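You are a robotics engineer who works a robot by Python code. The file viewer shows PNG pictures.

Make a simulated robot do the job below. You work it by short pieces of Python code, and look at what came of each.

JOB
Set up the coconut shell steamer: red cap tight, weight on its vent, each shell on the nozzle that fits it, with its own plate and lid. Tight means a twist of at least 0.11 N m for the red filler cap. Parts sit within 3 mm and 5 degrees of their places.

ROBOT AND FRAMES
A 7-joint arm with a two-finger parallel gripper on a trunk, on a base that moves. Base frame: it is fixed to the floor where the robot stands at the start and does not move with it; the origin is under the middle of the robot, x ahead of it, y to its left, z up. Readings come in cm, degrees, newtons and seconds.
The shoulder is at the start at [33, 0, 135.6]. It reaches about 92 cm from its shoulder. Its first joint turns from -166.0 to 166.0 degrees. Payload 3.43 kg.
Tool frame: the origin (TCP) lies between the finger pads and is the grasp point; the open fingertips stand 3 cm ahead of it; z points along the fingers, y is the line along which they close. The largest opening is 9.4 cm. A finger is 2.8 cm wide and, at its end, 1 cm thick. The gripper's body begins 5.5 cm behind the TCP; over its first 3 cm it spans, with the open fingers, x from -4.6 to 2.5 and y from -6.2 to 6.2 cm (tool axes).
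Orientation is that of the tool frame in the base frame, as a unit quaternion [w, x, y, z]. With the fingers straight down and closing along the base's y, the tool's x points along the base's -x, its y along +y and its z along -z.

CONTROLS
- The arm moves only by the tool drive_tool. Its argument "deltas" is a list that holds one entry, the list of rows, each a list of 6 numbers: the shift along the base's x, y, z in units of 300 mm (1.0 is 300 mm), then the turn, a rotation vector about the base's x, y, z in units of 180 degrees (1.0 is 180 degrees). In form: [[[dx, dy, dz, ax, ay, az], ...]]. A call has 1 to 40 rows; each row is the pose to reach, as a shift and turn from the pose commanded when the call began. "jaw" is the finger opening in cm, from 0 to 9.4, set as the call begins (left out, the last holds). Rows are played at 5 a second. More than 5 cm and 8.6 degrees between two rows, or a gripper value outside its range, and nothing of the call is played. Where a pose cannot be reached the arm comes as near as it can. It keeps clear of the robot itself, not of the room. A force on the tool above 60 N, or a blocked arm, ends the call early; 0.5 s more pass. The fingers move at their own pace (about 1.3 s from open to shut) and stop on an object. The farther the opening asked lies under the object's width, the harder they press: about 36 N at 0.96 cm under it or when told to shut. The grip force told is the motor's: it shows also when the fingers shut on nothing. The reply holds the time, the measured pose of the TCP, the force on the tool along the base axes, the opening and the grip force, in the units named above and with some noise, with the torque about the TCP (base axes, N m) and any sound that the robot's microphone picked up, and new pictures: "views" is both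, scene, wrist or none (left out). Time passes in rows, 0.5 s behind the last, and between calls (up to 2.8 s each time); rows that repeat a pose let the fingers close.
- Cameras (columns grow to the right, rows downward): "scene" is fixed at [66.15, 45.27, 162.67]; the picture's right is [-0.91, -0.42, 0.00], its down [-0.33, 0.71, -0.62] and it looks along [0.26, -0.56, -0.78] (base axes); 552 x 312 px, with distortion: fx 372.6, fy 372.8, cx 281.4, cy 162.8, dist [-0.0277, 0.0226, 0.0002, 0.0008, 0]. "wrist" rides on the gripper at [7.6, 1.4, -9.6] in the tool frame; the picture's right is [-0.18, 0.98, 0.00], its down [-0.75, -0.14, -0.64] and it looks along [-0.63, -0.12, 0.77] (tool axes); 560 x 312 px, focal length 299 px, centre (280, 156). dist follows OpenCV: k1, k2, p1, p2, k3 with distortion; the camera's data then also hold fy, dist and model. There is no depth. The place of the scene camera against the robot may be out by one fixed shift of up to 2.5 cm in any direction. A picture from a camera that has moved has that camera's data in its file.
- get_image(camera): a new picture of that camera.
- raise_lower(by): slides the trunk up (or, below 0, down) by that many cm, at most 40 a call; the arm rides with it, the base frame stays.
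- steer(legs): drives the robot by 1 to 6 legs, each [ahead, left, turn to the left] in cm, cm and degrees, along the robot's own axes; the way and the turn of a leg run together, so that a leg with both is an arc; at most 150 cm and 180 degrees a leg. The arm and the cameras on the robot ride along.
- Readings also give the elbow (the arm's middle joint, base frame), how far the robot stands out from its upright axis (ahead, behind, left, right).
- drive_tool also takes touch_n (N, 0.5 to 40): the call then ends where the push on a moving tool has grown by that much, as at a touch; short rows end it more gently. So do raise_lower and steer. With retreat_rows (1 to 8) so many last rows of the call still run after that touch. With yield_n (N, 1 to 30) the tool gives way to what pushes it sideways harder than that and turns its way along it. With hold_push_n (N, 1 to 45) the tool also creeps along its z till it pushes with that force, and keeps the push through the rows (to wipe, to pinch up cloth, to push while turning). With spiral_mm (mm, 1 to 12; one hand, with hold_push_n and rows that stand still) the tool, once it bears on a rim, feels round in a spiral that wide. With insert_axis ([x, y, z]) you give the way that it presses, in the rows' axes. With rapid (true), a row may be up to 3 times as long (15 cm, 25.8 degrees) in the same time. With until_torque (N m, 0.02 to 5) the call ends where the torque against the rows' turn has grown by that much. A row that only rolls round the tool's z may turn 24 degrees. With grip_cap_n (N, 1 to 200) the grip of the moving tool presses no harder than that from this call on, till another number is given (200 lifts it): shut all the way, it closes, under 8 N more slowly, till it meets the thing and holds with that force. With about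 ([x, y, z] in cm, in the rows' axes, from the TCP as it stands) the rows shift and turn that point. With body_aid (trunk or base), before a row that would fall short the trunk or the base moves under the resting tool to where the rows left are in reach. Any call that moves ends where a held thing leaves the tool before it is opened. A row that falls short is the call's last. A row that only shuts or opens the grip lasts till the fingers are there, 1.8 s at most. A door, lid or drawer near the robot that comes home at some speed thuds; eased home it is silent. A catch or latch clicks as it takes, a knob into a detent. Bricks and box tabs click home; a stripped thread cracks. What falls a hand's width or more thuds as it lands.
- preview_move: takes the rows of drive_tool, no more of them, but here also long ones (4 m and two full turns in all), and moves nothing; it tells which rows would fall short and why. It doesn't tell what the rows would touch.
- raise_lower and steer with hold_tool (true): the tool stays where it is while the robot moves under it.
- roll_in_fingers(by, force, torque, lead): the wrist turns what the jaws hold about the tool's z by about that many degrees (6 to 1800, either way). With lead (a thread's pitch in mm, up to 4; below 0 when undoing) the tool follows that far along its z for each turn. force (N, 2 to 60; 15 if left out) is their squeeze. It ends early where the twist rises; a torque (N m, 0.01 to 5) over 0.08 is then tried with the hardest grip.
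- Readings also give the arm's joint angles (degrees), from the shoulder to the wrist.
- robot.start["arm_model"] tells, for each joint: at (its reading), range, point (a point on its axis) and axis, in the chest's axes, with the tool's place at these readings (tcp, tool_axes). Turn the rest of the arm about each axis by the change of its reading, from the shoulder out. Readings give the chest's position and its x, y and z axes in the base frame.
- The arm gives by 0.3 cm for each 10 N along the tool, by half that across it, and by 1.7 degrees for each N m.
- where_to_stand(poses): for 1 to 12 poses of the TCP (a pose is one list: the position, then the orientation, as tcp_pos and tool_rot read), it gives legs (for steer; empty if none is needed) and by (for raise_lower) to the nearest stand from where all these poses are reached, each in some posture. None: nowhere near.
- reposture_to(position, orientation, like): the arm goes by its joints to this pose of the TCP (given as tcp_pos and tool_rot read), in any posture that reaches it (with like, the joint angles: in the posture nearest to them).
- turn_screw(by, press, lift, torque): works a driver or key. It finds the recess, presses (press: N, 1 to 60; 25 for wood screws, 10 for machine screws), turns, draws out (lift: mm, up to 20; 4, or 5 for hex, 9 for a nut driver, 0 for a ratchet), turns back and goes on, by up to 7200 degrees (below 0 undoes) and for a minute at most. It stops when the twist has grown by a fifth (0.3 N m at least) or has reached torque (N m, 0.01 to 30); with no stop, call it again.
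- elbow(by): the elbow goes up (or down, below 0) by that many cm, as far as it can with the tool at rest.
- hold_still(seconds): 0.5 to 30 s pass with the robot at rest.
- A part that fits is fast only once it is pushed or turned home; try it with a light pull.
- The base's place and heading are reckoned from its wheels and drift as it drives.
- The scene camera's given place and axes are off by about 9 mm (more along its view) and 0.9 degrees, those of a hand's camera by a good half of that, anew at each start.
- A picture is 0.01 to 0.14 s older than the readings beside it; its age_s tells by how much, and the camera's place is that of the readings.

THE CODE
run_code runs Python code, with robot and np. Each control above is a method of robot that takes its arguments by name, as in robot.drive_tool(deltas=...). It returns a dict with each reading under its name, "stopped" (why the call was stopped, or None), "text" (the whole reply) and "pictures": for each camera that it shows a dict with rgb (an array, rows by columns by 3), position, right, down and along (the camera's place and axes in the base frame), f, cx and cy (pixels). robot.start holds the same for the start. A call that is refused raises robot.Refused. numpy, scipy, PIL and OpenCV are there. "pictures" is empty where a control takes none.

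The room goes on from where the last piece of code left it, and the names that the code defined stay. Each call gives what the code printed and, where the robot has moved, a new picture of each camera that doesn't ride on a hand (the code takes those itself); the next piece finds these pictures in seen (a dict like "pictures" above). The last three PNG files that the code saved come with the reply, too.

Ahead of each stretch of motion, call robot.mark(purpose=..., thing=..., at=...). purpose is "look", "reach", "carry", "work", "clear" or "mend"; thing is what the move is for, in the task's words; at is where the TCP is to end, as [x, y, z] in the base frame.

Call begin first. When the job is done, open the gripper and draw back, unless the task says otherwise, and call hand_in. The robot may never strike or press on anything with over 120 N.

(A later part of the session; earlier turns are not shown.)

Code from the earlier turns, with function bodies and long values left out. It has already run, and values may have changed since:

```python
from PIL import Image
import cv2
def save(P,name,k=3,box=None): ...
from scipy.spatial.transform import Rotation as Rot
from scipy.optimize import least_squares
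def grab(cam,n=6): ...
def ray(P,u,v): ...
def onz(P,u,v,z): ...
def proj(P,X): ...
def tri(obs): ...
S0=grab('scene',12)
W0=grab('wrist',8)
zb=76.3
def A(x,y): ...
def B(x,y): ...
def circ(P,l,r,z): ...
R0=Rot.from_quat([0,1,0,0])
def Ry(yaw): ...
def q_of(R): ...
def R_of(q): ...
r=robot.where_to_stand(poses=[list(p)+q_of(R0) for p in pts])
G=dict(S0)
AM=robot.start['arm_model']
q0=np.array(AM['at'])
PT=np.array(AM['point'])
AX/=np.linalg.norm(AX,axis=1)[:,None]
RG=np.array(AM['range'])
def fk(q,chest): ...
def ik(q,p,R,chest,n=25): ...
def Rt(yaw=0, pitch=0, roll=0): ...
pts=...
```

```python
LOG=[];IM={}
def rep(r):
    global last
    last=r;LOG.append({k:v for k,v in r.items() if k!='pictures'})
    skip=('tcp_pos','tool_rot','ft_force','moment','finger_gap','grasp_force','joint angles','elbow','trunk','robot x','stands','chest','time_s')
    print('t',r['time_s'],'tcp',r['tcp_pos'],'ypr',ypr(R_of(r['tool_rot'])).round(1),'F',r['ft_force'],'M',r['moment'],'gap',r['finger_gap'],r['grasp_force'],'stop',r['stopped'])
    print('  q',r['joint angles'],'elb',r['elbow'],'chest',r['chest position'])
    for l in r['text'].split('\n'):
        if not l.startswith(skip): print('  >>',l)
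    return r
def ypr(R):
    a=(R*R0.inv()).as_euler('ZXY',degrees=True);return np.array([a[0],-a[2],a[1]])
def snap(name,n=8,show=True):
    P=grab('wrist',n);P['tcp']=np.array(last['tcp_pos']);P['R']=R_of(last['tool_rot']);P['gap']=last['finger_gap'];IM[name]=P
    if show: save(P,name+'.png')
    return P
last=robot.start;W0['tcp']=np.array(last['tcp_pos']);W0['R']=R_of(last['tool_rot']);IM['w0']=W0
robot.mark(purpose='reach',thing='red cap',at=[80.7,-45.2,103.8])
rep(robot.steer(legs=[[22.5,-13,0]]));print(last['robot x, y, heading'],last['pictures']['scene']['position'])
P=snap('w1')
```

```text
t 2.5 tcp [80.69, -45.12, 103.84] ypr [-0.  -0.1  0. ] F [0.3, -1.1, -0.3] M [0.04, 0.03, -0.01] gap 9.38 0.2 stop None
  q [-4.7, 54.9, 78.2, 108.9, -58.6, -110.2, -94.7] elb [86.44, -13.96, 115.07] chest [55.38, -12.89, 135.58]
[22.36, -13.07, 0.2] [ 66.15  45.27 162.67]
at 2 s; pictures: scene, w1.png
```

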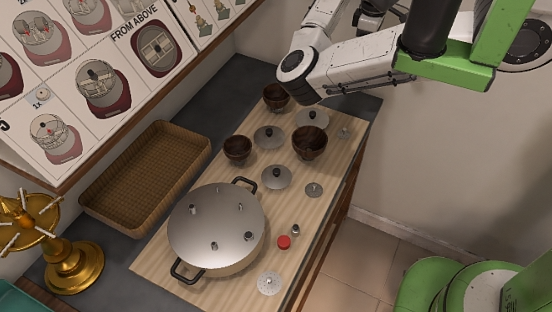

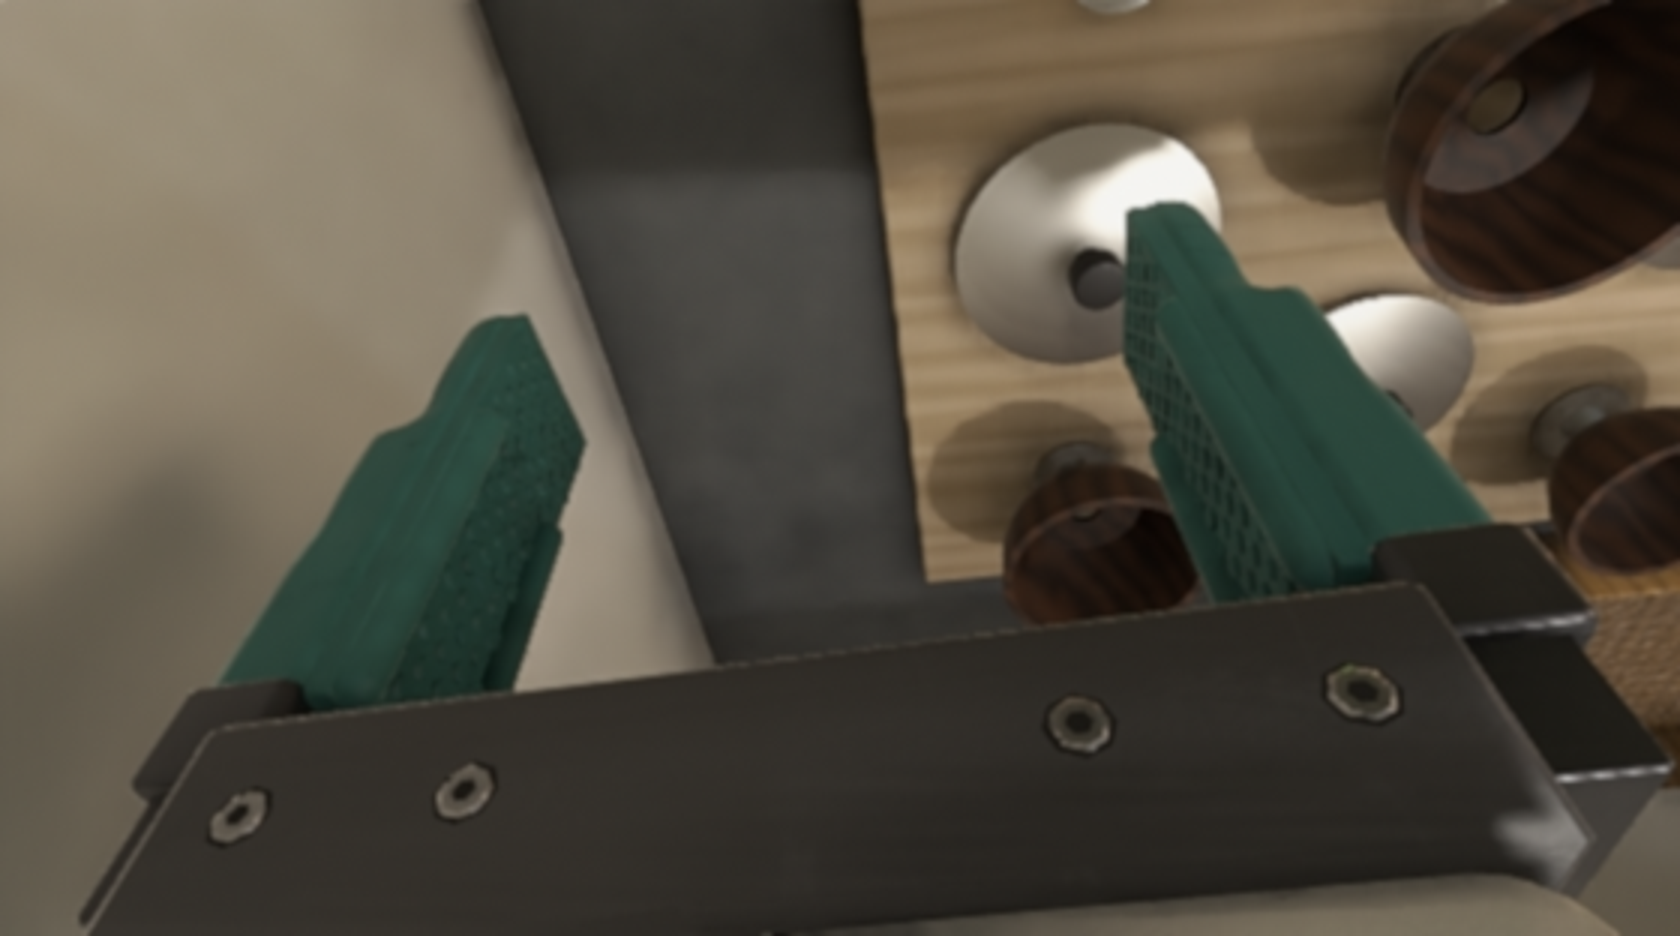

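```python
Ps=[robot.get_image(camera='wrist')['pictures']['wrist'] for i in range(6)]
print(np.array([np.r_[p['position'],p['along']] for p in Ps]))
def Rc(P): return np.stack([P['right'],P['down'],P['along']],1)
for n in ('w0','w1'):
    P=IM[n];print(P['R'].inv().apply(P['position']-P['tcp']),'\n',(P['R'].inv().as_matrix()@Rc(P)).T)
from scipy.spatial.transform import Slerp
cmd_p=np.array(last['tcp_pos']);cmd_R=R_of(last['tool_rot'])
def sync():
    global cmd_p,cmd_R
    cmd_p=np.array(last['tcp_pos']);cmd_R=R_of(last['tool_rot'])
def plan(wps,step=3.5,astep=7.5,blend=3.0):
    ps=[cmd_p]+[np.array(w[0],float) for w in wps];Rs=[cmd_R]
    for w in wps: Rs.append(w[1] if w[1] is not None else Rs[-1])
    L=[max(np.linalg.norm(ps[i+1]-ps[i])/step,np.degrees((Rs[i+1]*Rs[i].inv()).magnitude())/astep,1e-3) for i in range(len(wps))]
    T=np.r_[0,np.cumsum(L)];sl=Slerp(T,Rot.concatenate(Rs));ps=np.array(ps)
    lin=lambda t:np.array([np.interp(t,T,ps[:,k]) for k in range(3)])
    def pos(t):
        for i in range(1,len(T)-1):
            b=min(blend/step,L[i-1]/2,L[i]/2)
            if abs(t-T[i])<b:
                s=(t-T[i]+b)/(2*b);return (1-s)**2*lin(T[i]-b)+2*s*(1-s)*ps[i]+s*s*lin(T[i]+b)
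        return lin(t)
    n=int(np.ceil(T[-1]+1.0)) if T[-1]>0.5 else 1
    v=np.ones(n);v[0]=v[-1]=0.5
    ts=np.minimum(np.cumsum(v)/v.sum()*T[-1],T[-1])
    rows=[list(np.r_[(pos(t)-cmd_p)/30,(sl(t)*cmd_R.inv()).as_rotvec()/np.pi]) for t in ts]
    return [[float(x) for x in r] for r in rows],ps[-1],Rs[-1]
def go(wps,step=3.5,astep=7.5,blend=3.0,hold=0,**kw):
    global cmd_p,cmd_R
    rows,p,R=plan(wps,step,astep,blend);rows+= [rows[-1]]*hold
    r=rep(robot.drive_tool(deltas=[rows],**kw))
    if r['stopped'] or np.linalg.norm(np.array(r['tcp_pos'])-p)>0.5 or 'hold_push_n' in kw or 'yield_n' in kw: sync();print('  (synced)')
    else: cmd_p,cmd_R=p,R
    return r
def pv(wps): print(robot.preview_move(deltas=[plan(wps)[0]])['text'])
pv([((81.5,-24,103.8),Rt()),((82,0,103),Rt()),((83,6.7,80),Rt())])
robot.mark(purpose='reach',thing='red cap',at=[83.2,6.7,79.7])
go([((81.5,-24,103.8),Rt())]);P=snap('w2')
```

```text
[[ 73.04  -43.67  113.54    0.631  -0.115  -0.767]
 [ 73.04  -43.67  113.54    0.631  -0.115  -0.767]
 [ 73.04  -43.67  113.54    0.631  -0.115  -0.767]
 [ 73.04  -43.67  113.54    0.631  -0.115  -0.767]
 [ 73.04  -43.67  113.54    0.631  -0.115  -0.767]
 [ 73.04  -43.67  113.54    0.631  -0.115  -0.767]]
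[ 7.71  1.45 -9.82] 
 [[-0.185  0.983 -0.001]
 [-0.754 -0.142 -0.642]
 [-0.631 -0.118  0.767]]
[ 7.669  1.45  -9.685] 
 [[-0.183  0.983 -0.004]
 [-0.753 -0.143 -0.643]
 [-0.632 -0.115  0.766]]
every row is in reach
t 4.4 tcp [81.45, -23.86, 103.7] ypr [-0.  -0.  -0.1] F [0.4, 1.0, 0.1] M [-0.06, -0.01, 0.0] gap 9.38 0.1 stop None
  q [-45.0, 70.0, 99.9, 131.0, -68.5, -95.8, -86.7] elb [82.48, 9.03, 122.56] chest [55.34, -12.84, 135.61]
  >> joints allow a turn about the tool's z of: [270.0, -90.0]
at 4 s; pictures: scene, w2.png
```

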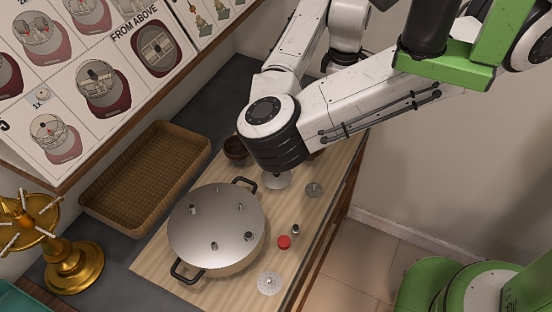

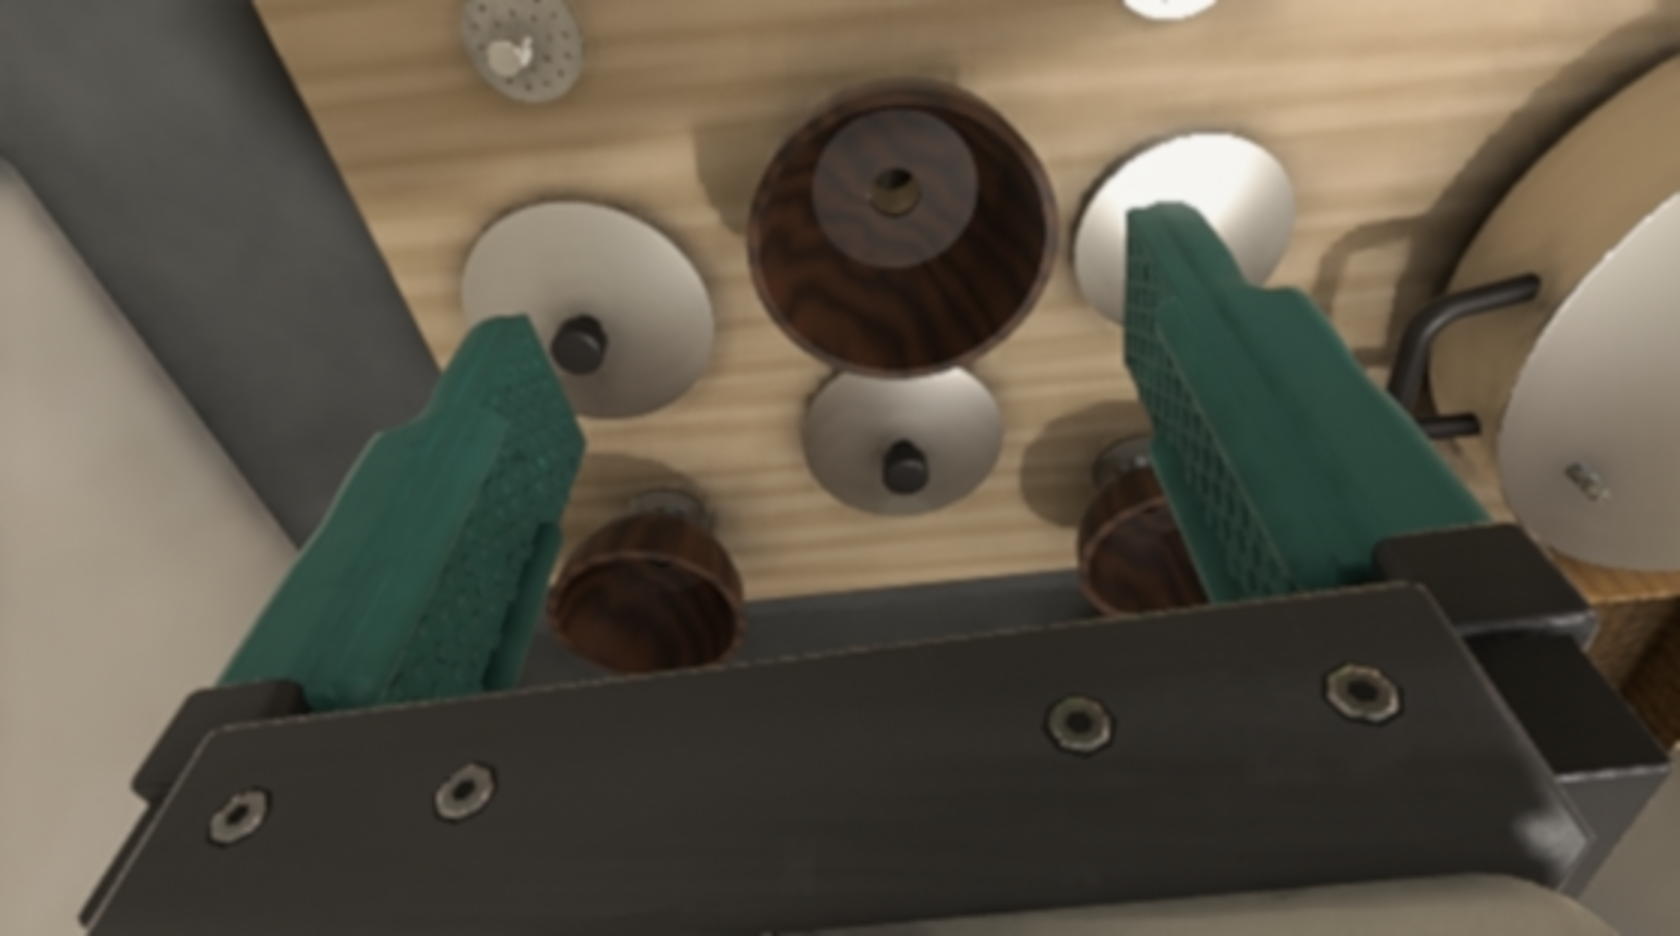

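```python
go([((81.5,-5,101.5),Rt())]);P=snap('w3')
go([((81.5,6,95),Rt())]);P=snap('w4')
for n,P in IM.items(): print(n,P['position'],P['along'],P['R'].inv().apply(P['position']-P['tcp']))
```

```text
t 6.9 tcp [81.25, -5.0, 101.62] ypr [-0. -0.  0.] F [-1.6, 0.2, -0.7] M [0.0, 0.0, 0.01] gap 9.38 0.1 stop None
  q [-81.5, 80.6, 110.2, 131.5, -69.3, -81.6, -53.2] elb [64.33, 22.65, 128.18] chest [55.39, -12.84, 135.53]
  >> joints allow a turn about the tool's z of: [10.0, -140.0]
t 8.3 tcp [81.4, 6.09, 95.05] ypr [ 0.  -0.1 -0.1] F [0.2, 0.2, 0.4] M [0.0, 0.01, -0.01] gap 9.38 0.1 stop None
  q [-93.3, 81.6, 118.2, 117.2, -68.5, -69.6, -29.9] elb [56.45, 23.95, 128.29] chest [55.33, -12.94, 135.59]
  >> joints allow a turn about the tool's z of: [30.0, -170.0]
w0 [ 50.53 -30.81 113.62] [ 0.631 -0.118 -0.767] [ 7.71  1.45 -9.82]
w1 [ 73.04 -43.67 113.54] [ 0.631 -0.115 -0.767] [ 7.669  1.45  -9.685]
w2 [ 73.87 -22.45 113.53] [ 0.631 -0.119 -0.767] [ 7.58   1.39  -9.833]
w3 [ 73.63  -3.63 111.38] [ 0.631 -0.118 -0.767] [ 7.62  1.37 -9.76]
w4 [ 73.86   7.41 104.81] [ 0.63  -0.12  -0.767] [ 7.56   1.3   -9.748]
at 8 s; pictures: scene, w3.png, w4.png
```

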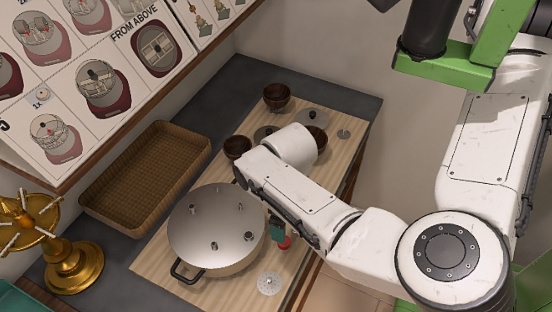

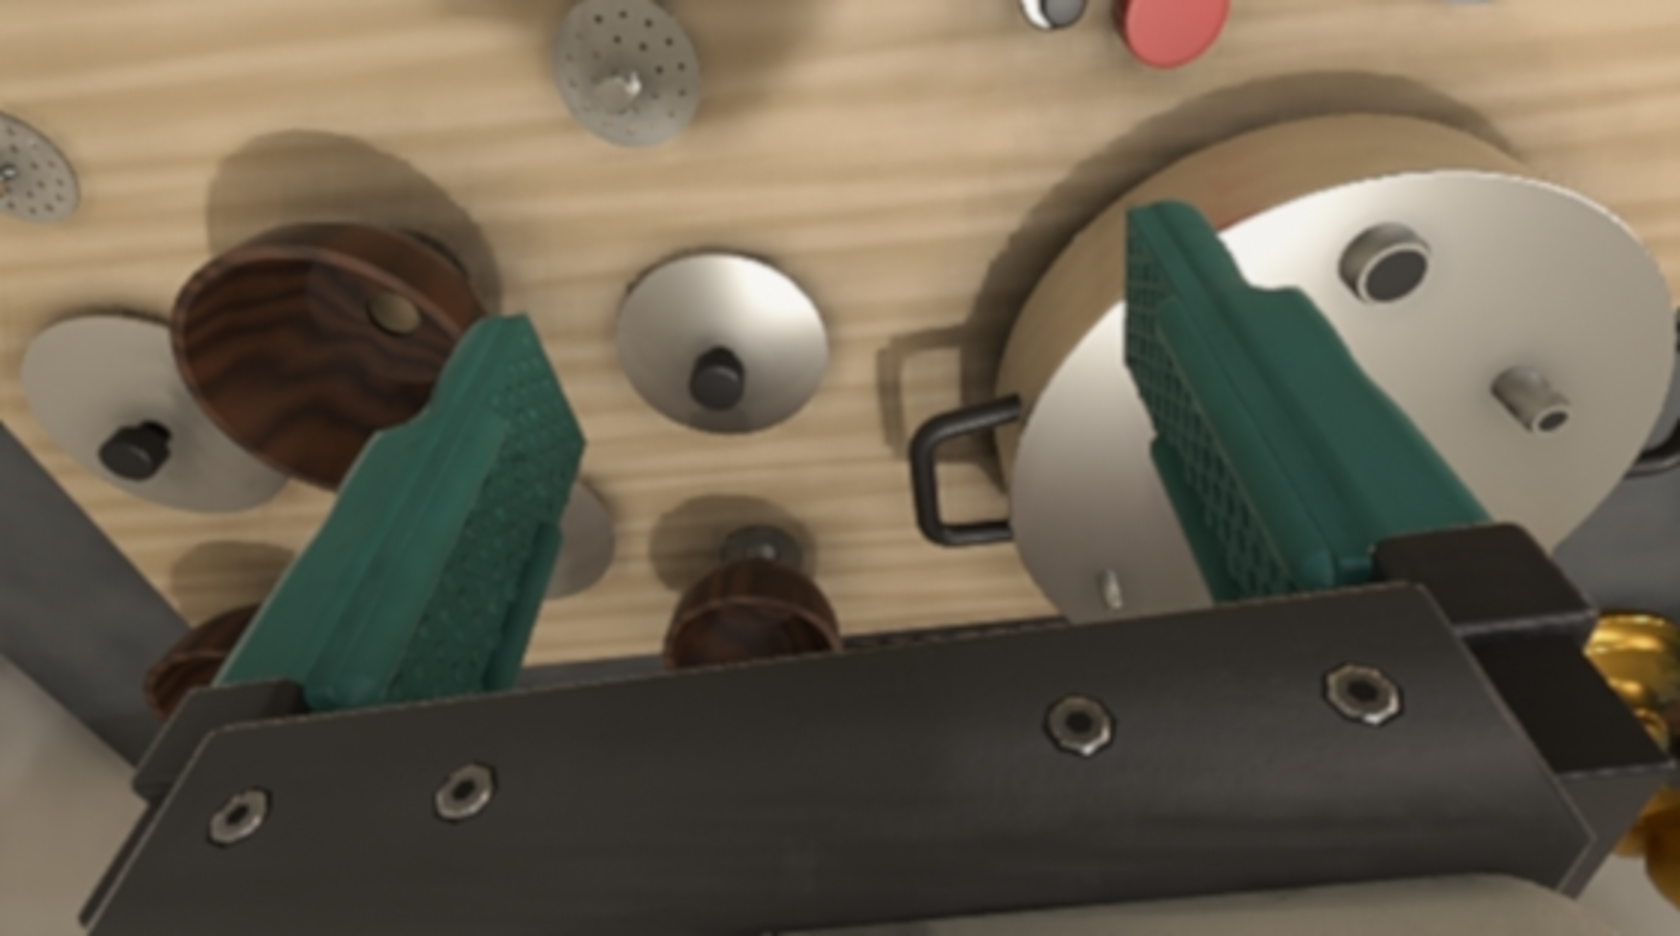

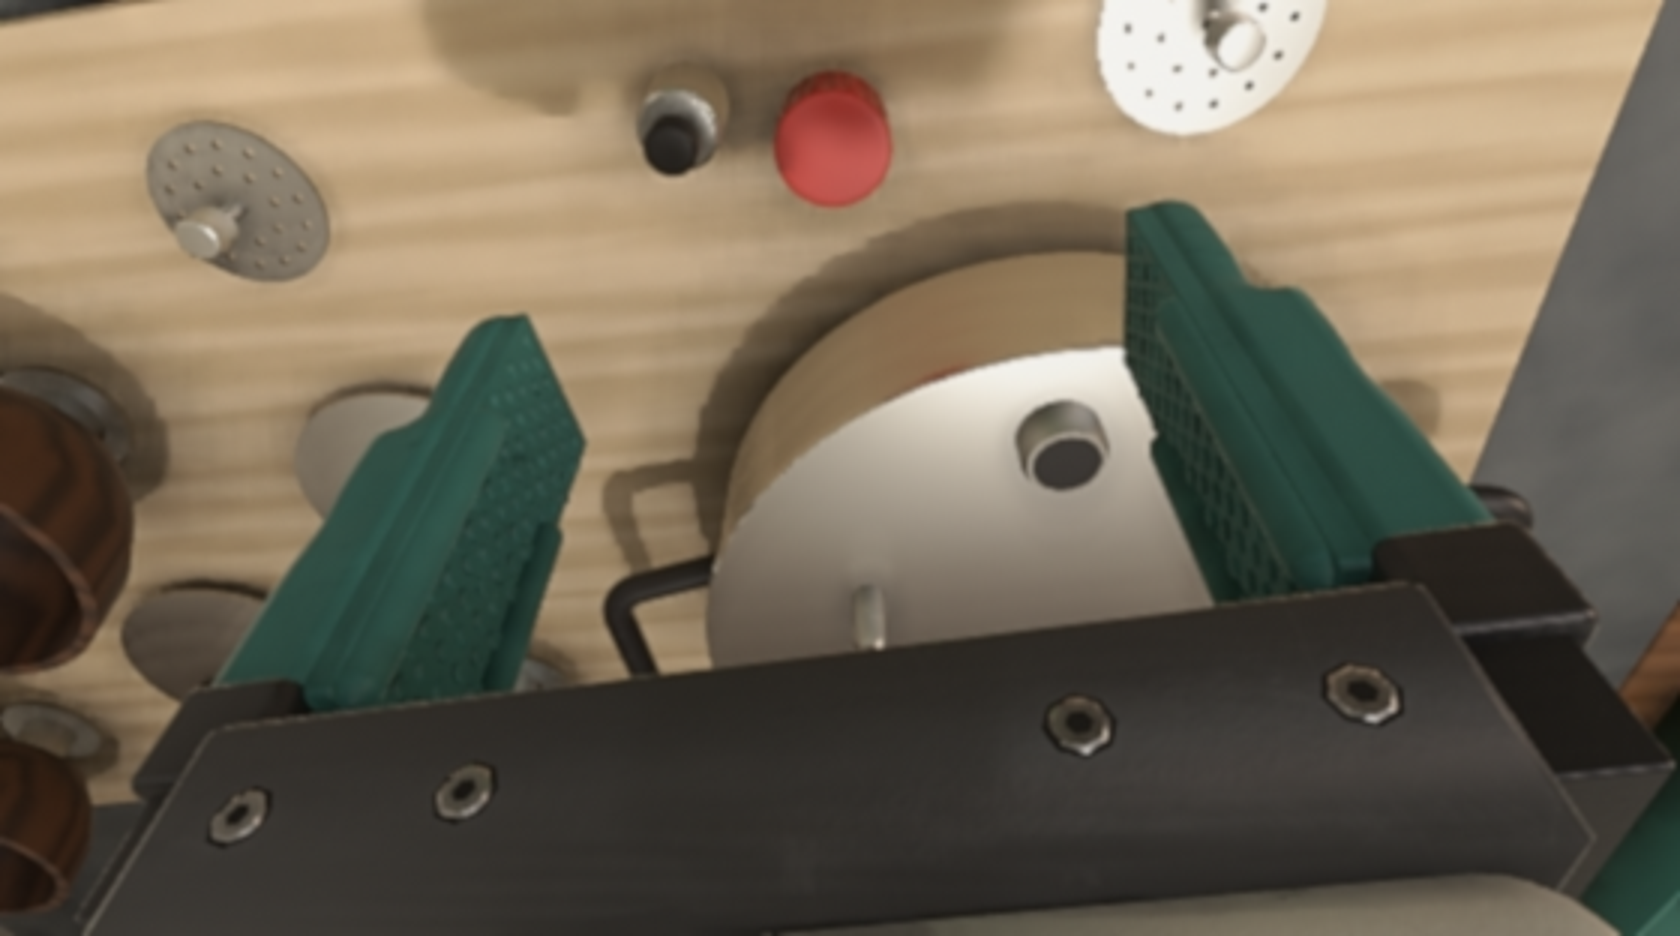

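```python
IM['S0']=S0
def T(**k): 
    X,e=tri([(IM[n],p[0]/3,p[1]/3) for n,p in k.items()]);return X.round(2),[list(map(float,x)) for x in e]
print('fill top',T(w3=(1395,272),w4=(1066,462)))
print('plM top',T(w3=(614,95),w4=(198,241)))
print('plM ctr',T(w3=(627,69),w4=(238,201)))
print('lidL knob',T(w1=(1102,285),w2=(577,351),w3=(128,460)))
print('shellL hole',T(w1=(1495,104),w2=(894,191),w3=(393,313)))
print('vent top',T(w2=(1601,493),w3=(1116,603)))
print('vent base',T(w2=(1574,470),w3=(1107,576)))
print('weight top',T(w3=(1062,8),w4=(669,150)))
print('cap top',T(w3=(1175,14),w4=(833,150)))
P=IM['w4']
for sx in (1.4,-1.4):
  for sy in (-4.69,4.69): print(sx,sy,proj(P,P['tcp']+P['R'].apply([sx,sy,3]))*3)
print(robot.preview_move(deltas=[[[0,0,0,0,0,-a/180] for a in range(20,200,20)]])['text'])
```

```text
fill top (array([89.18, 10.34, 87.16]), [[0.2, 0.3], [-0.2, -0.4]])
plM top (array([ 81.56, -12.53,  81.36]), [[0.3, 0.7], [-0.4, -0.7]])
plM ctr (array([ 81.4 , -12.47,  79.06]), [[0.2, 0.5], [-0.2, -0.5]])
lidL knob (array([ 91.24, -36.69,  82.76]), [[0.6, -0.1], [-1.1, 0.6], [0.8, -0.6]])
shellL hole (array([ 87.28, -23.13,  81.86]), [[0.9, 0.5], [-1.2, 0.2], [0.6, -0.8]])
vent top (array([101.76,   2.11,  87.74]), [[0.3, 0.8], [-0.2, -0.8]])
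vent base (array([101.95,   2.12,  86.15]), [[0.3, 0.7], [-0.2, -0.7]])
weight top (array([81.26,  1.61, 82.44]), [[-0.0, -0.3], [0.2, 0.4]])
cap top (array([82.68,  5.49, 80.44]), [[0.1, 0.3], [-0.1, -0.3]])
1.4 -4.69 [[543.698 298.874]]
1.4 4.69 [[1142.042  195.221]]
-1.4 -4.69 [[604.824 434.485]]
-1.4 4.69 [[1137.239  353.076]]
every row is in reach
at 8 s; pictures: scene
```

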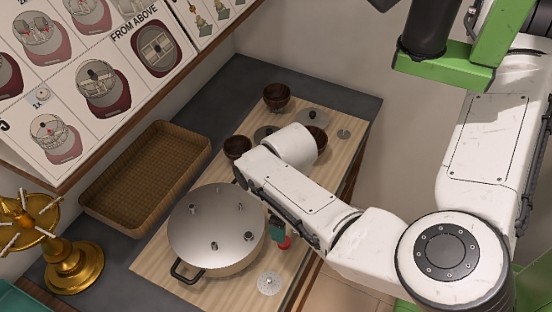

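```python
from scipy.ndimage import map_coordinates, gaussian_filter1d
from PIL import ImageDraw
# nominal hand-eye = mean of readings
WN=[n for n in IM if n!='S0']
he_p=np.mean([IM[n]['R'].inv().apply(IM[n]['position']-IM[n]['tcp']) for n in WN],0)
he_R=Rot.concatenate([IM[n]['R'].inv()*Rot.from_matrix(Rc(IM[n])) for n in WN]).mean()
print(he_p,he_R.as_matrix().T)
CM={'w2':(81.5,-24,103.8),'w3':(81.5,-5,101.5),'w4':(81.5,6,95)}
def fuse(P):
    R2=Rot.from_matrix(Rc(P))*he_R.inv();P['Rf']=Rot.concatenate([P['R'],R2]).mean()
    p2=P['position']-P['Rf'].apply(he_p);P['pf']=(P['tcp']+p2)/2;return p2,R2
for n in WN:
    p2,R2=fuse(IM[n]);print(n,IM[n]['tcp'],p2,CM.get(n),ypr(IM[n]['R']),ypr(R2))
# scene camera pose from a few points
objp=np.array([[89.18,10.34,87.16],[81.4,-12.47,79.06],[91.24,-36.69,82.76],[87.28,-23.13,81.86],[101.9,2.12,86.15],[81.26,1.61,82.44],[82.68,5.49,80.44]])
imgp=np.array([B(885,598),A(990,1152),A(975,380),A(932,750),B(575,175),B(1357,515),B(1240,660)])
def camS(x):
    P=dict(S0);R=Rot.from_rotvec(np.radians(x[3:6])).as_matrix()@Rc(S0);P.update(position=S0['position']+x[:3],right=R[:,0],down=R[:,1],along=R[:,2]);return P
s=least_squares(lambda x:np.r_[(proj(camS(x),objp)-imgp).ravel()/0.7,x[:3]/2,x[3:]/1],np.zeros(6));xs=s.x;print(xs,s.fun)
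S=camS(xs)
zb=78.9
for n,p in dict(nL=B(314,310),nS=B(800,290),nM=B(537,683)).items(): print(n,onz(S,*p,88.2))
print('pot',circ(S,B(72,540),B(1048,470),86))
print('shell far',circ(S,A(475,178),A(760,172),zb+7))
print('shell big',circ(S,A(766,640),A(1132,645),zb+7.5))
print('shell left',circ(S,A(78,715),A(372,705),zb+6.5))
print('lidL',circ(S,A(803,440),A(1145,445),zb+.6))
print('lidM',circ(S,A(388,625),A(705,625),zb+.6))
print('lidS',circ(S,A(462,1020),A(775,1020),zb+.6))
print('plS',circ(S,A(1218,590),A(1360,595),zb+.2))
print('plM',circ(S,A(898,1150),A(1082,1155),zb+.2))
print('plL',circ(S,B(968,1085),B(1225,1085),zb+.2))
print('shelf',onz(S,175/3,585/3,111),onz(S,790/3,5/3,111),onz(S,710/3,158/3,78))
```

```text
[ 7.628  1.392 -9.769] [[-0.184  0.983 -0.001]
 [-0.753 -0.142 -0.642]
 [-0.631 -0.117  0.767]]
w0 [ 58.24 -32.26 103.8 ] [ 58.154 -32.207 103.849] None [-0. -0.  0.] [-0.055 -0.039 -0.014]
w1 [ 80.69 -45.12 103.84] [ 80.655 -45.047 103.759] None [-0.    -0.115  0.   ] [ 0.059 -0.043  0.133]
w2 [ 81.45 -23.86 103.7 ] [ 81.494 -23.861 103.761] (81.5, -24, 103.8) [-0.    -0.    -0.115] [ 0.043 -0.053 -0.143]
w3 [ 81.25  -5.   101.62] [ 81.256  -5.026 101.61 ] (81.5, -5, 101.5) [-0. -0.  0.] [-0.042 -0.017 -0.009]
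w4 [81.4   6.09 95.05] [81.471  5.991 95.032] (81.5, 6, 95) [ 0.    -0.115 -0.115] [-0.006 -0.078 -0.196]
[-0.354 -1.52  -0.081 -0.249 -0.732 -1.299] [ 0.118  0.656  0.238 -0.054 -0.445  0.468  0.271 -0.453  0.709 -1.11  -0.489 -0.205 -0.381  0.605 -0.177 -0.76  -0.04  -0.249 -0.732 -1.299]
nL [104.702   9.272  88.2  ]
nS [94.397  4.254 88.2  ]
nM [95.018 15.585 88.2  ]
pot (array([97.635, 10.553, 86.   ]), np.float64(22.74))
shell far (array([103.708, -38.027,  85.9  ]), np.float64(8.91))
shell big (array([ 87.049, -23.107,  86.4  ]), np.float64(10.11))
shell left (array([104.868, -13.814,  85.4  ]), np.float64(8.14))
lidL (array([ 91.276, -37.485,  79.5  ]), np.float64(10.8))
lidM (array([100.459, -25.078,  79.5  ]), np.float64(9.62))
lidS (array([ 92.396, -12.282,  79.5  ]), np.float64(8.71))
plS (array([ 80.229, -35.52 ,  79.1  ]), np.float64(4.33))
plM (array([ 81.421, -12.403,  79.1  ]), np.float64(4.99))
plL (array([81.737, 15.872, 79.1  ]), np.float64(5.88))
shelf [114.746  26.894 111.   ] [110.143 -44.59  111.   ] [131.327 -61.791  78.   ]
at 8 s; pictures: none, as the robot has not moved
```

```python
go([((82.6,5.5,87.5),Rt(45))],jaw=5.4);P=snap('w5');fuse(P);CM['w5']=cmd_p.copy()
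```

```text
t 10.2 tcp [82.44, 5.31, 87.55] ypr [45.   0.1 -0. ] F [-0.5, -0.1, 0.5] M [0.01, 0.01, 0.0] gap 5.4 0.0 stop None
  q [-95.9, 67.0, 118.2, 108.6, -58.0, -73.2, -68.4] elb [54.98, 20.93, 119.32] chest [55.33, -12.94, 135.6]
  >> joints allow a turn about the tool's z of: [100.0, -160.0]
at 10 s; pictures: scene, w5.png
```

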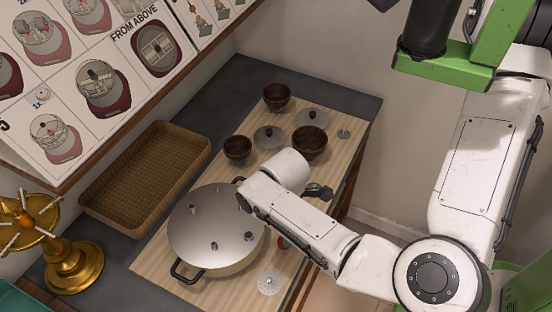

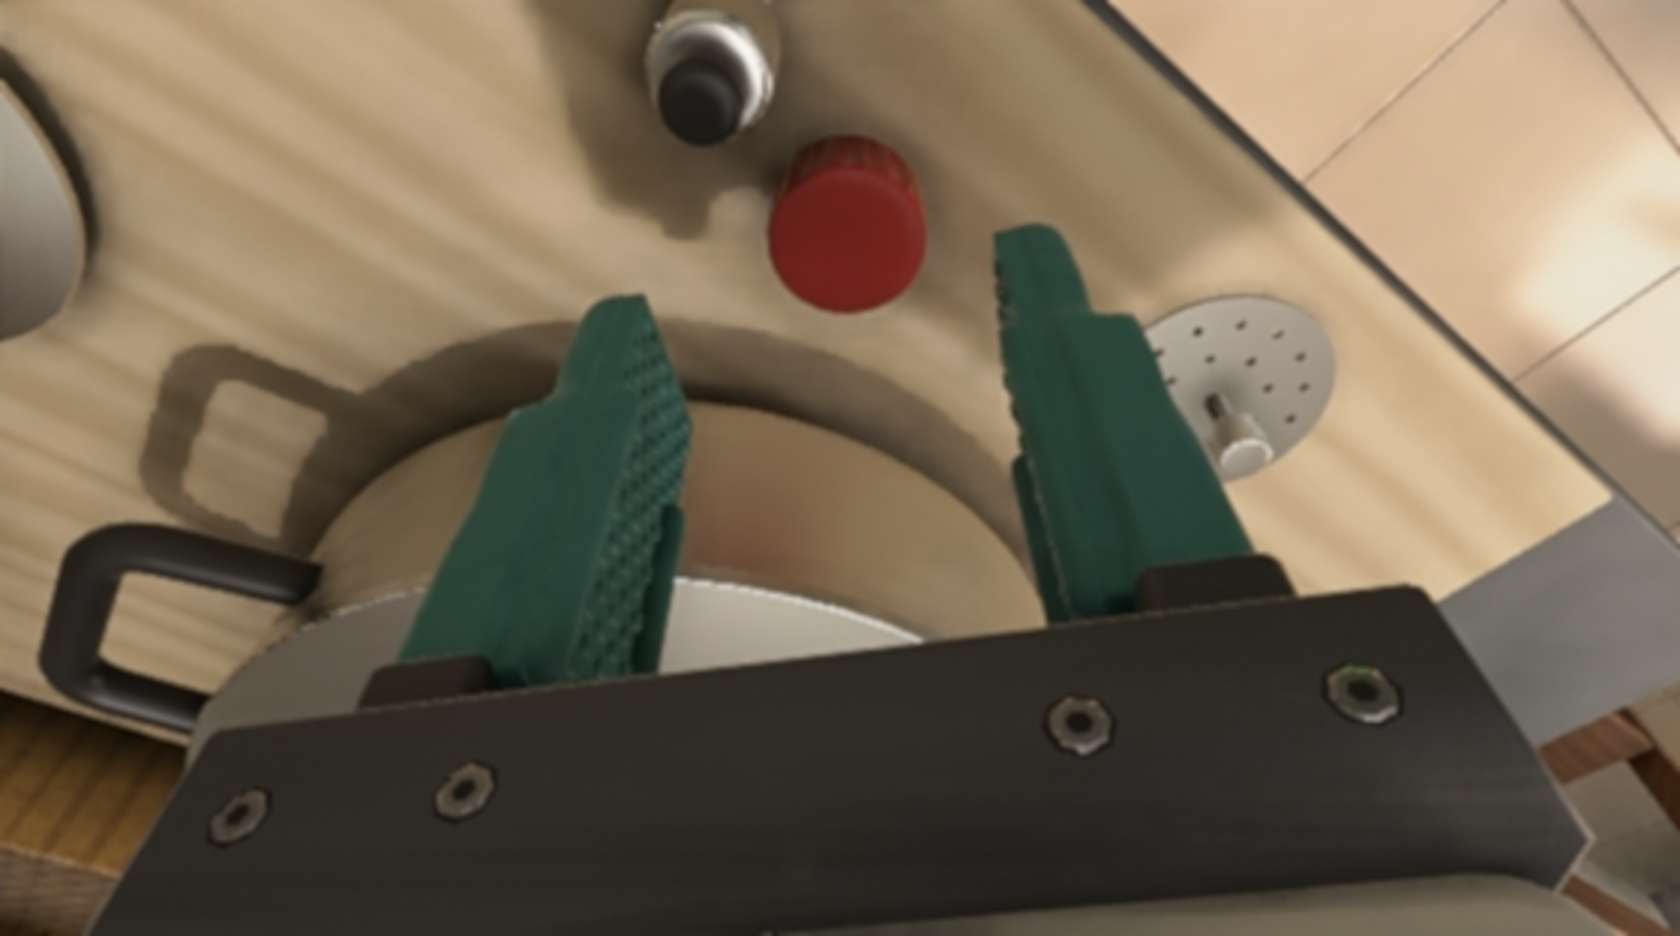

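```python
XH=np.zeros(6);XI={};XI['S0']=xs.copy();CIR={};OBS={};PTS={};PO={}
def cam(n,xh=None,xi=None):
    xh=XH if xh is None else xh;xi=XI.get(n,np.zeros(6)) if xi is None else xi
    P=IM[n]
    if 'dist' in P:
        Q=camS(xi if n=='S0' else XI['S0']);Q['rgb']=P['rgb'];Q['f32']=P['f32'];return Q
    Rtool=cv2.Rodrigues(np.radians(xi[3:6]))[0]@P['Rf'].as_matrix();pt=P['pf']+xi[:3]
    R=Rtool@cv2.Rodrigues(np.radians(xh[3:6]))[0]@he_R.as_matrix()
    Q=dict(P);Q.update(position=pt+Rtool@(he_p+xh[:3]),right=R[:,0],down=R[:,1],along=R[:,2],pt=pt,Rt=Rot.from_matrix(Rtool));return Q
def camT(xh=None):
    xh=XH if xh is None else xh
    R=cv2.Rodrigues(np.radians(xh[3:6]))[0]@he_R.as_matrix()
    return dict(position=he_p+xh[:3],right=R[:,0],down=R[:,1],along=R[:,2],f=W0['f'],cx=280.,cy=156.)
FING=[((1,-4.69),(526,316)),((-1,-4.69),(585,440)),((1,4.69),(1128,211)),((-1,4.69),(1126,358)),((1,-2.7),(643,295)),((-1,-2.7),(692,425)),((1,2.7),(995,233))]
XF=np.array([1.4,3.0])
def cpts(c,th): return np.stack([c[0]+c[3]*np.cos(th),c[1]+c[3]*np.sin(th),np.full(len(th),c[2])],1)
def rays(P,uv):
    x=(uv[:,0]-P['cx'])/P['f'];y=(uv[:,1]-P['cy'])/P.get('fy',P['f'])
    if 'dist' in P:
        K=np.array([[P['f'],0,P['cx']],[0,P['fy'],P['cy']],[0,0,1]]);x,y=cv2.undistortPoints(uv[:,None].astype(float),K,np.array(P['dist']))[:,0].T
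    return x[:,None]*P['right']+y[:,None]*P['down']+P['along']
def cres(P,c,uv):
    d=rays(P,uv);X=P['position']+d*((c[2]-P['position'][2])/d[:,2])[:,None]
    th=np.arctan2(X[:,1]-c[1],X[:,0]-c[0]);a=proj(P,cpts(c,th));t=proj(P,cpts(c,th+1e-3))-a;t/=np.linalg.norm(t,axis=1)[:,None]
    return (uv-a)[:,0]*t[:,1]-(uv-a)[:,1]*t[:,0]
def addpt(name,**k):
    for n,p in k.items(): PO[(n,name)]=np.array(p)/(1 if n=='S0' else 3)
    PTS[name]=tri([(cam(n),*uv) for (n,m),uv in PO.items() if m==name])[0]
EXTRA=[]
def BA(verbose=True):
    global XH,XF
    ims=sorted({k[0] for k in list(PO)+list(OBS)});ps=sorted({k[1] for k in PO});cs=sorted({k[1] for k in OBS})
    x0=np.r_[XH,XF,np.concatenate([XI.get(n,np.zeros(6)) for n in ims]),np.concatenate([PTS[p] for p in ps]+[CIR[c] for c in cs])]
    def un(x):
        o=8;xi={n:x[o+6*i:o+6*i+6] for i,n in enumerate(ims)};o+=6*len(ims)
        pp={n:x[o+3*i:o+3*i+3] for i,n in enumerate(ps)};o+=3*len(ps)
        return x[:6],x[6:8],xi,pp,{n:x[o+4*i:o+4*i+4] for i,n in enumerate(cs)}
    C0={c:np.array(CIR[c]) for c in cs}
    def f(x):
        xh,xf,xi,pp,cc=un(x);C={n:cam(n,xh,xi[n]) for n in ims}
        r=[xh[:3]/.35,xh[3:]/.45,(xf-[1.4,3.0])/[.08,.08]]
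        for n in ims: r.append(xi[n]/([2,2,2,1,1,1] if n=='S0' else [.5,.5,.05,.07,.07,.5] if n=='w0' else [.04,.04,.04,.06,.06,.06]))
        r.append(((proj(camT(xh),np.array([[a[0]*xf[0],a[1],xf[1]] for a,b in FING]))-np.array([b for a,b in FING])/3)/1.0).ravel())
        for (n,m),uv in PO.items(): r.append((proj(C[n],pp[m])[0]-uv)/0.6)
        for (n,m),uv in OBS.items():
            e=cres(C[n],cc[m],uv);e=e/np.sqrt(np.sqrt(1+(e/.4)**2));r.append(e/0.25*np.sqrt(min(1,6/len(uv))))
        for c in cs: r.append((cc[c]-C0[c])/2)
        for g in EXTRA: r.append(np.atleast_1d(g(xh,C,pp,cc)))
        return np.concatenate(r)
    s=least_squares(f,x0,method='lm' ,max_nfev=12*len(x0),xtol=1e-5,ftol=1e-5);sd=np.sqrt(np.diag(np.linalg.inv(s.jac.T@s.jac)))
    XH,XF,xi,pp,cc=un(s.x);XI.update(xi);PTS.update(pp);CIR.update(cc);a=un(sd)
    print('cost',round(s.cost,1),'XH',XH,'sd',a[0],'XF',XF)
    if verbose:
        for n in ims: print(n,xi[n])
        for n in ps: print(n,pp[n],a[3][n])
    for n in cs: print(n,cc[n],a[4][n],{k[0]:round(float(np.median(abs(cres(cam(k[0]),cc[n],uv)))),2) for k,uv in OBS.items() if k[1]==n} if verbose else '')
addpt('fill',w3=(1395,272),w4=(1066,462),S0=B(885,598))
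addpt('plMtop',w3=(614,95),w4=(198,241))
addpt('plLtop',w4=(1242,46),w5=(1246,456))
addpt('lidLknob',w1=(1102,285),w2=(577,351),w3=(128,460))
addpt('holeL',w1=(1495,104),w2=(894,191),w3=(393,313))
addpt('ventbase',w2=(1574,470),w3=(1107,576),S0=B(575,175))
addpt('wtop',w3=(1062,8),w4=(669,150),w5=(697,109),S0=B(1357,515))
addpt('captop',w3=(1175,14),w4=(833,150),w5=(847,238),S0=B(1240,660))
addpt('plSc',w0=(860,490),w2=(521,39),S0=A(1289,592))
addpt('plMc',w3=(627,69),w4=(238,201),S0=A(990,1152))
BA()
```

```text
cost 23.1 XH [-0.17   0.048  0.218 -0.384  0.37  -0.062] sd [0.068 0.057 0.096 0.173 0.236 0.136] XF [1.299 2.991]
S0 [-0.591 -1.523  0.384  0.078 -0.625 -0.979]
w0 [ 0.104  0.034  0.001  0.    -0.002  0.018]
w1 [-0.005  0.018  0.004  0.023  0.004  0.003]
w2 [ 0.015 -0.04   0.018 -0.036 -0.02  -0.017]
w3 [-0.006  0.03  -0.028  0.029  0.016  0.031]
w4 [-0.052  0.006 -0.011 -0.008  0.034  0.026]
w5 [ 0.048 -0.014  0.016  0.013 -0.018 -0.047]
captop [82.564  5.786 80.192] [0.085 0.058 0.202]
fill [89.137 10.606 86.899] [0.126 0.074 0.182]
holeL [ 87.288 -22.82   81.473] [0.091 0.096 0.141]
lidLknob [ 91.315 -36.449  82.199] [0.117 0.101 0.16 ]
plLtop [81.492 16.131 81.177] [0.075 0.113 0.191]
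plMc [ 81.356 -12.159  78.665] [0.105 0.126 0.252]
plMtop [ 81.533 -12.23   80.944] [0.099 0.119 0.229]
plSc [ 80.34  -34.999  79.032] [0.155 0.233 0.562]
ventbase [102.153   2.525  85.621] [0.18  0.101 0.21 ]
wtop [81.204  1.923 82.308] [0.077 0.043 0.199]
at 10 s; pictures: none, as the robot has not moved
```

```python
def gmask(P):
    if 'dist' in P: return np.zeros(P['rgb'].shape[:2],bool)
    f=P['f32'];g=((f[...,1]>f[...,0]*1.2+2)).astype(np.uint8)
    cv2.fillPoly(g,[(np.array([(60,936),(205,735),(1415,583),(1680,936)])/3).astype(np.int32)],1)
    s=(9.38-P['gap'])/3.98
    cv2.fillPoly(g,[((np.array([(130,790),(190,690),(300,680),(310,730)])+s*np.array([195,-24]))/3).astype(np.int32)],1)
    cv2.fillPoly(g,[((np.array([(1375,595),(1380,540),(1520,522),(1680,770),(1600,900)])+s*np.array([-240,28]))/3).astype(np.int32)],1)
    return cv2.dilate(g,np.ones((7,7),np.uint8))>0
def samp(P,uv): return np.stack([map_coordinates(P['f32'][...,k],[uv[...,1]-.5,uv[...,0]-.5],order=3,mode='nearest') for k in range(3)],-1)
def trace(P,a,nrm,w,thr=4,sign=0,ex=None):
    m=gmask(P);H,Wd=m.shape
    ok=(a[:,0]>2)&(a[:,0]<Wd-2)&(a[:,1]>2)&(a[:,1]<H-2);a=a[ok];nrm=nrm[ok]
    ok=~m[a[:,1].astype(int),a[:,0].astype(int)]
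    if ex is not None: ok&=~ex(a[:,0]*3,a[:,1]*3)
    a=a[ok];nrm=nrm[ok]
    if len(a)==0: return np.zeros((0,2))
    s=np.arange(-w-.3,w+.31,.1);pr=samp(P,a[:,None]+s[None,:,None]*nrm[:,None]);g=np.gradient(pr,.1,axis=1)
    g=np.linalg.norm(g,axis=2)/1.7 if sign==0 else sign*g.mean(2)
    i=g.argmax(1);ok=(i>1)&(i<len(s)-2)&(g.max(1)>thr)
    return (a+s[i][:,None]*nrm)[ok]
def edges(n,c,w=2.0,arc=None,thr=4,sign=0,ex=None):
    # arc: (lo,hi) of the absolute angle from the direction that points away from the camera
    P=cam(n);C=CIR[c];th=np.linspace(0,2*np.pi,100,endpoint=False);per=np.linalg.norm(np.diff(proj(P,cpts(C,th)),axis=0),axis=1).sum()
    rel=np.linspace(-np.pi,np.pi,int(np.clip(per/2.5,16,80)),endpoint=False)
    if arc: rel=rel[(abs(np.degrees(rel))>=arc[0])&(abs(np.degrees(rel))<=arc[1])]
    th=rel+np.arctan2(C[1]-P['position'][1],C[0]-P['position'][0])
    a=proj(P,cpts(C,th));t=proj(P,cpts(C,th+1e-3))-a;t/=np.linalg.norm(t,axis=1)[:,None];nr=np.stack([t[:,1],-t[:,0]],1)
    nr*=np.sign(((a-proj(P,np.array(C[:3])))*nr).sum(1))[:,None]
    e=trace(P,a,nr,w,thr,sign,ex)
    if len(e)>=5: OBS[(n,c)]=e
    else: OBS.pop((n,c),None)
    return e
def sheet(keys,name='sheet.png',size=300,cols=5):
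    out=Image.new('RGB',(size*cols,size*int(np.ceil(len(keys)/cols))))
    for i,(n,c) in enumerate(keys):
        P=cam(n);a=proj(P,cpts(CIR[c],np.linspace(0,2*np.pi,90)));b=np.clip(a,0,[560,312]);m=(b.max(0)+b.min(0))/2;h=int((b.max(0)-b.min(0)).max()/2*1.2+6)
        x0,y0=int(m[0])-h,int(m[1])-h;k=size/(2*h)
        im=Image.fromarray((255*(P['f32'].clip(0,255)/255)**.75).astype(np.uint8)).crop((x0,y0,x0+2*h,y0+2*h)).resize((size,size),Image.BICUBIC);d=ImageDraw.Draw(im)
        d.line([tuple(p) for p in (a-[x0,y0])*k],fill=(0,255,255))
        for p in (OBS.get((n,c),np.zeros((0,2)))-[x0,y0])*k: d.ellipse([p[0]-1.5,p[1]-1.5,p[0]+1.5,p[1]+1.5],fill=(255,255,0))
        d.text((3,3),n+' '+c,fill=(0,255,0));out.paste(im,(i%cols*size,i//cols*size))
    out.save(name)
def fitc(c,fix=None):
    ks=[k for k in OBS if k[1]==c];Cs={k:cam(k[0]) for k in ks};c0=np.array(CIR[c],float);sg=np.array([2,2,2,2.]) if fix is None else np.array(fix)
    s=least_squares(lambda x:np.concatenate([cres(Cs[k],x,OBS[k])/.3 for k in ks]+[(x-c0)/sg]),c0,loss='soft_l1');CIR[c]=s.x;return s.x
S=cam('S0');zb=PTS['plMc'][2]-.15
def ini(c,l,r,z): m,d=circ(S,l,r,z);CIR[c]=np.r_[m,d/2]
ini('pot',B(72,540),B(1048,470),PTS['ventbase'][2]);ini('shM',A(475,178),A(760,172),zb+7);ini('shL',A(766,640),A(1132,645),zb+7.5);ini('shS',A(78,715),A(372,705),zb+6.5)
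ini('lidL',A(803,440),A(1145,445),zb+.6);ini('lidM',A(388,625),A(705,625),zb+.6);ini('lidS',A(462,1020),A(775,1020),zb+.6)
ini('plS',A(1218,590),A(1360,595),zb+.15);ini('plM',A(898,1150),A(1082,1155),zb+.15);ini('plL',B(968,1085),B(1225,1085),zb+.15)
CIR['cap']=np.r_[PTS['captop'],1.6];CIR['fill']=np.r_[PTS['fill'],.9];CIR['holeL']=np.r_[PTS['holeL'],.95]
SP={}
def spec(c,ims,**k):
    for n in ims.split(): SP[(n,c)]=k
spec('pot','S0 w2 w3 w4 w5');spec('shL','S0 w1 w2 w3',arc=(0,95),sign=1);spec('shM','S0 w1 w2',arc=(0,90),sign=1);spec('shS','S0 w1 w2',arc=(0,90),sign=1)
spec('lidL','S0 w1 w2 w3',arc=(0,100));spec('lidM','S0 w1 w2 w3');spec('lidS','S0 w2 w3');spec('plS','S0 w0 w2 w3');spec('plM','S0 w3 w4');spec('plL','S0 w4 w5')
spec('cap','S0 w3 w4 w5',arc=(0,90));spec('fill','S0 w3 w4',sign=1)
for k,v in SP.items(): edges(*k,w=4 if k[1] not in('fill',) else 2,**v)
for c in {k[1] for k in SP}: fitc(c)
for k,v in SP.items(): edges(*k,w=1.8,**v)
for c in sorted({k[1] for k in SP}): print(c,fitc(c))
K=list(SP);sheet(K[:22],'a.png',280,6);sheet(K[22:],'b.png',280,6)
```

```text
Traceback (most recent call last):
  File "code13", line 59, in <module>
    for k,v in SP.items(): edges(*k,w=4 if k[1] not in('fill',) else 2,**v)
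                           ~~~~~^^^^^^^^^^^^^^^^^^^^^^^^^^^^^^^^^^^^^^^^^^^
  File "code13", line 30, in edges
    e=trace(P,a,nr,w,thr,sign,ex)
  File "code13", line 12, in trace
    m=gmask(P);H,Wd=m.shape
  File "code13", line 6, in gmask
    s=(9.38-P['gap'])/3.98
            ~^^^^^^^
KeyError: 'gap'
at 10 s; pictures: none, as the robot has not moved
```

```python
W0['gap']=9.38
for k,v in SP.items(): edges(*k,w=4 if k[1] not in('fill',) else 2,**v)
for c in {k[1] for k in SP}: fitc(c)
for k,v in SP.items(): edges(*k,w=1.8,**v)
for c in sorted({k[1] for k in SP}): print(c,fitc(c))
K=list(SP);sheet(K[:22],'a.png',280,6);sheet(K[22:],'b.png',280,6)
```

```text
cap [82.575  5.804 80.34   1.595]
fill [89.229 10.633 86.93   0.854]
lidL [ 91.334 -36.494  79.696   5.281]
lidM [100.432 -24.226  79.597   4.787]
lidS [ 92.263 -11.665  79.748   4.298]
plL [81.535 16.148 78.868  2.963]
plM [ 81.544 -12.251  78.579   2.539]
plS [ 80.445 -35.01   78.937   2.098]
pot [98.003 10.23  85.739 11.411]
shL [ 87.273 -22.762  86.392   5.036]
shM [103.705 -37.159  86.149   4.176]
shS [105.029 -13.642  85.264   3.866]
at 10 s; pictures: a.png, b.png
```

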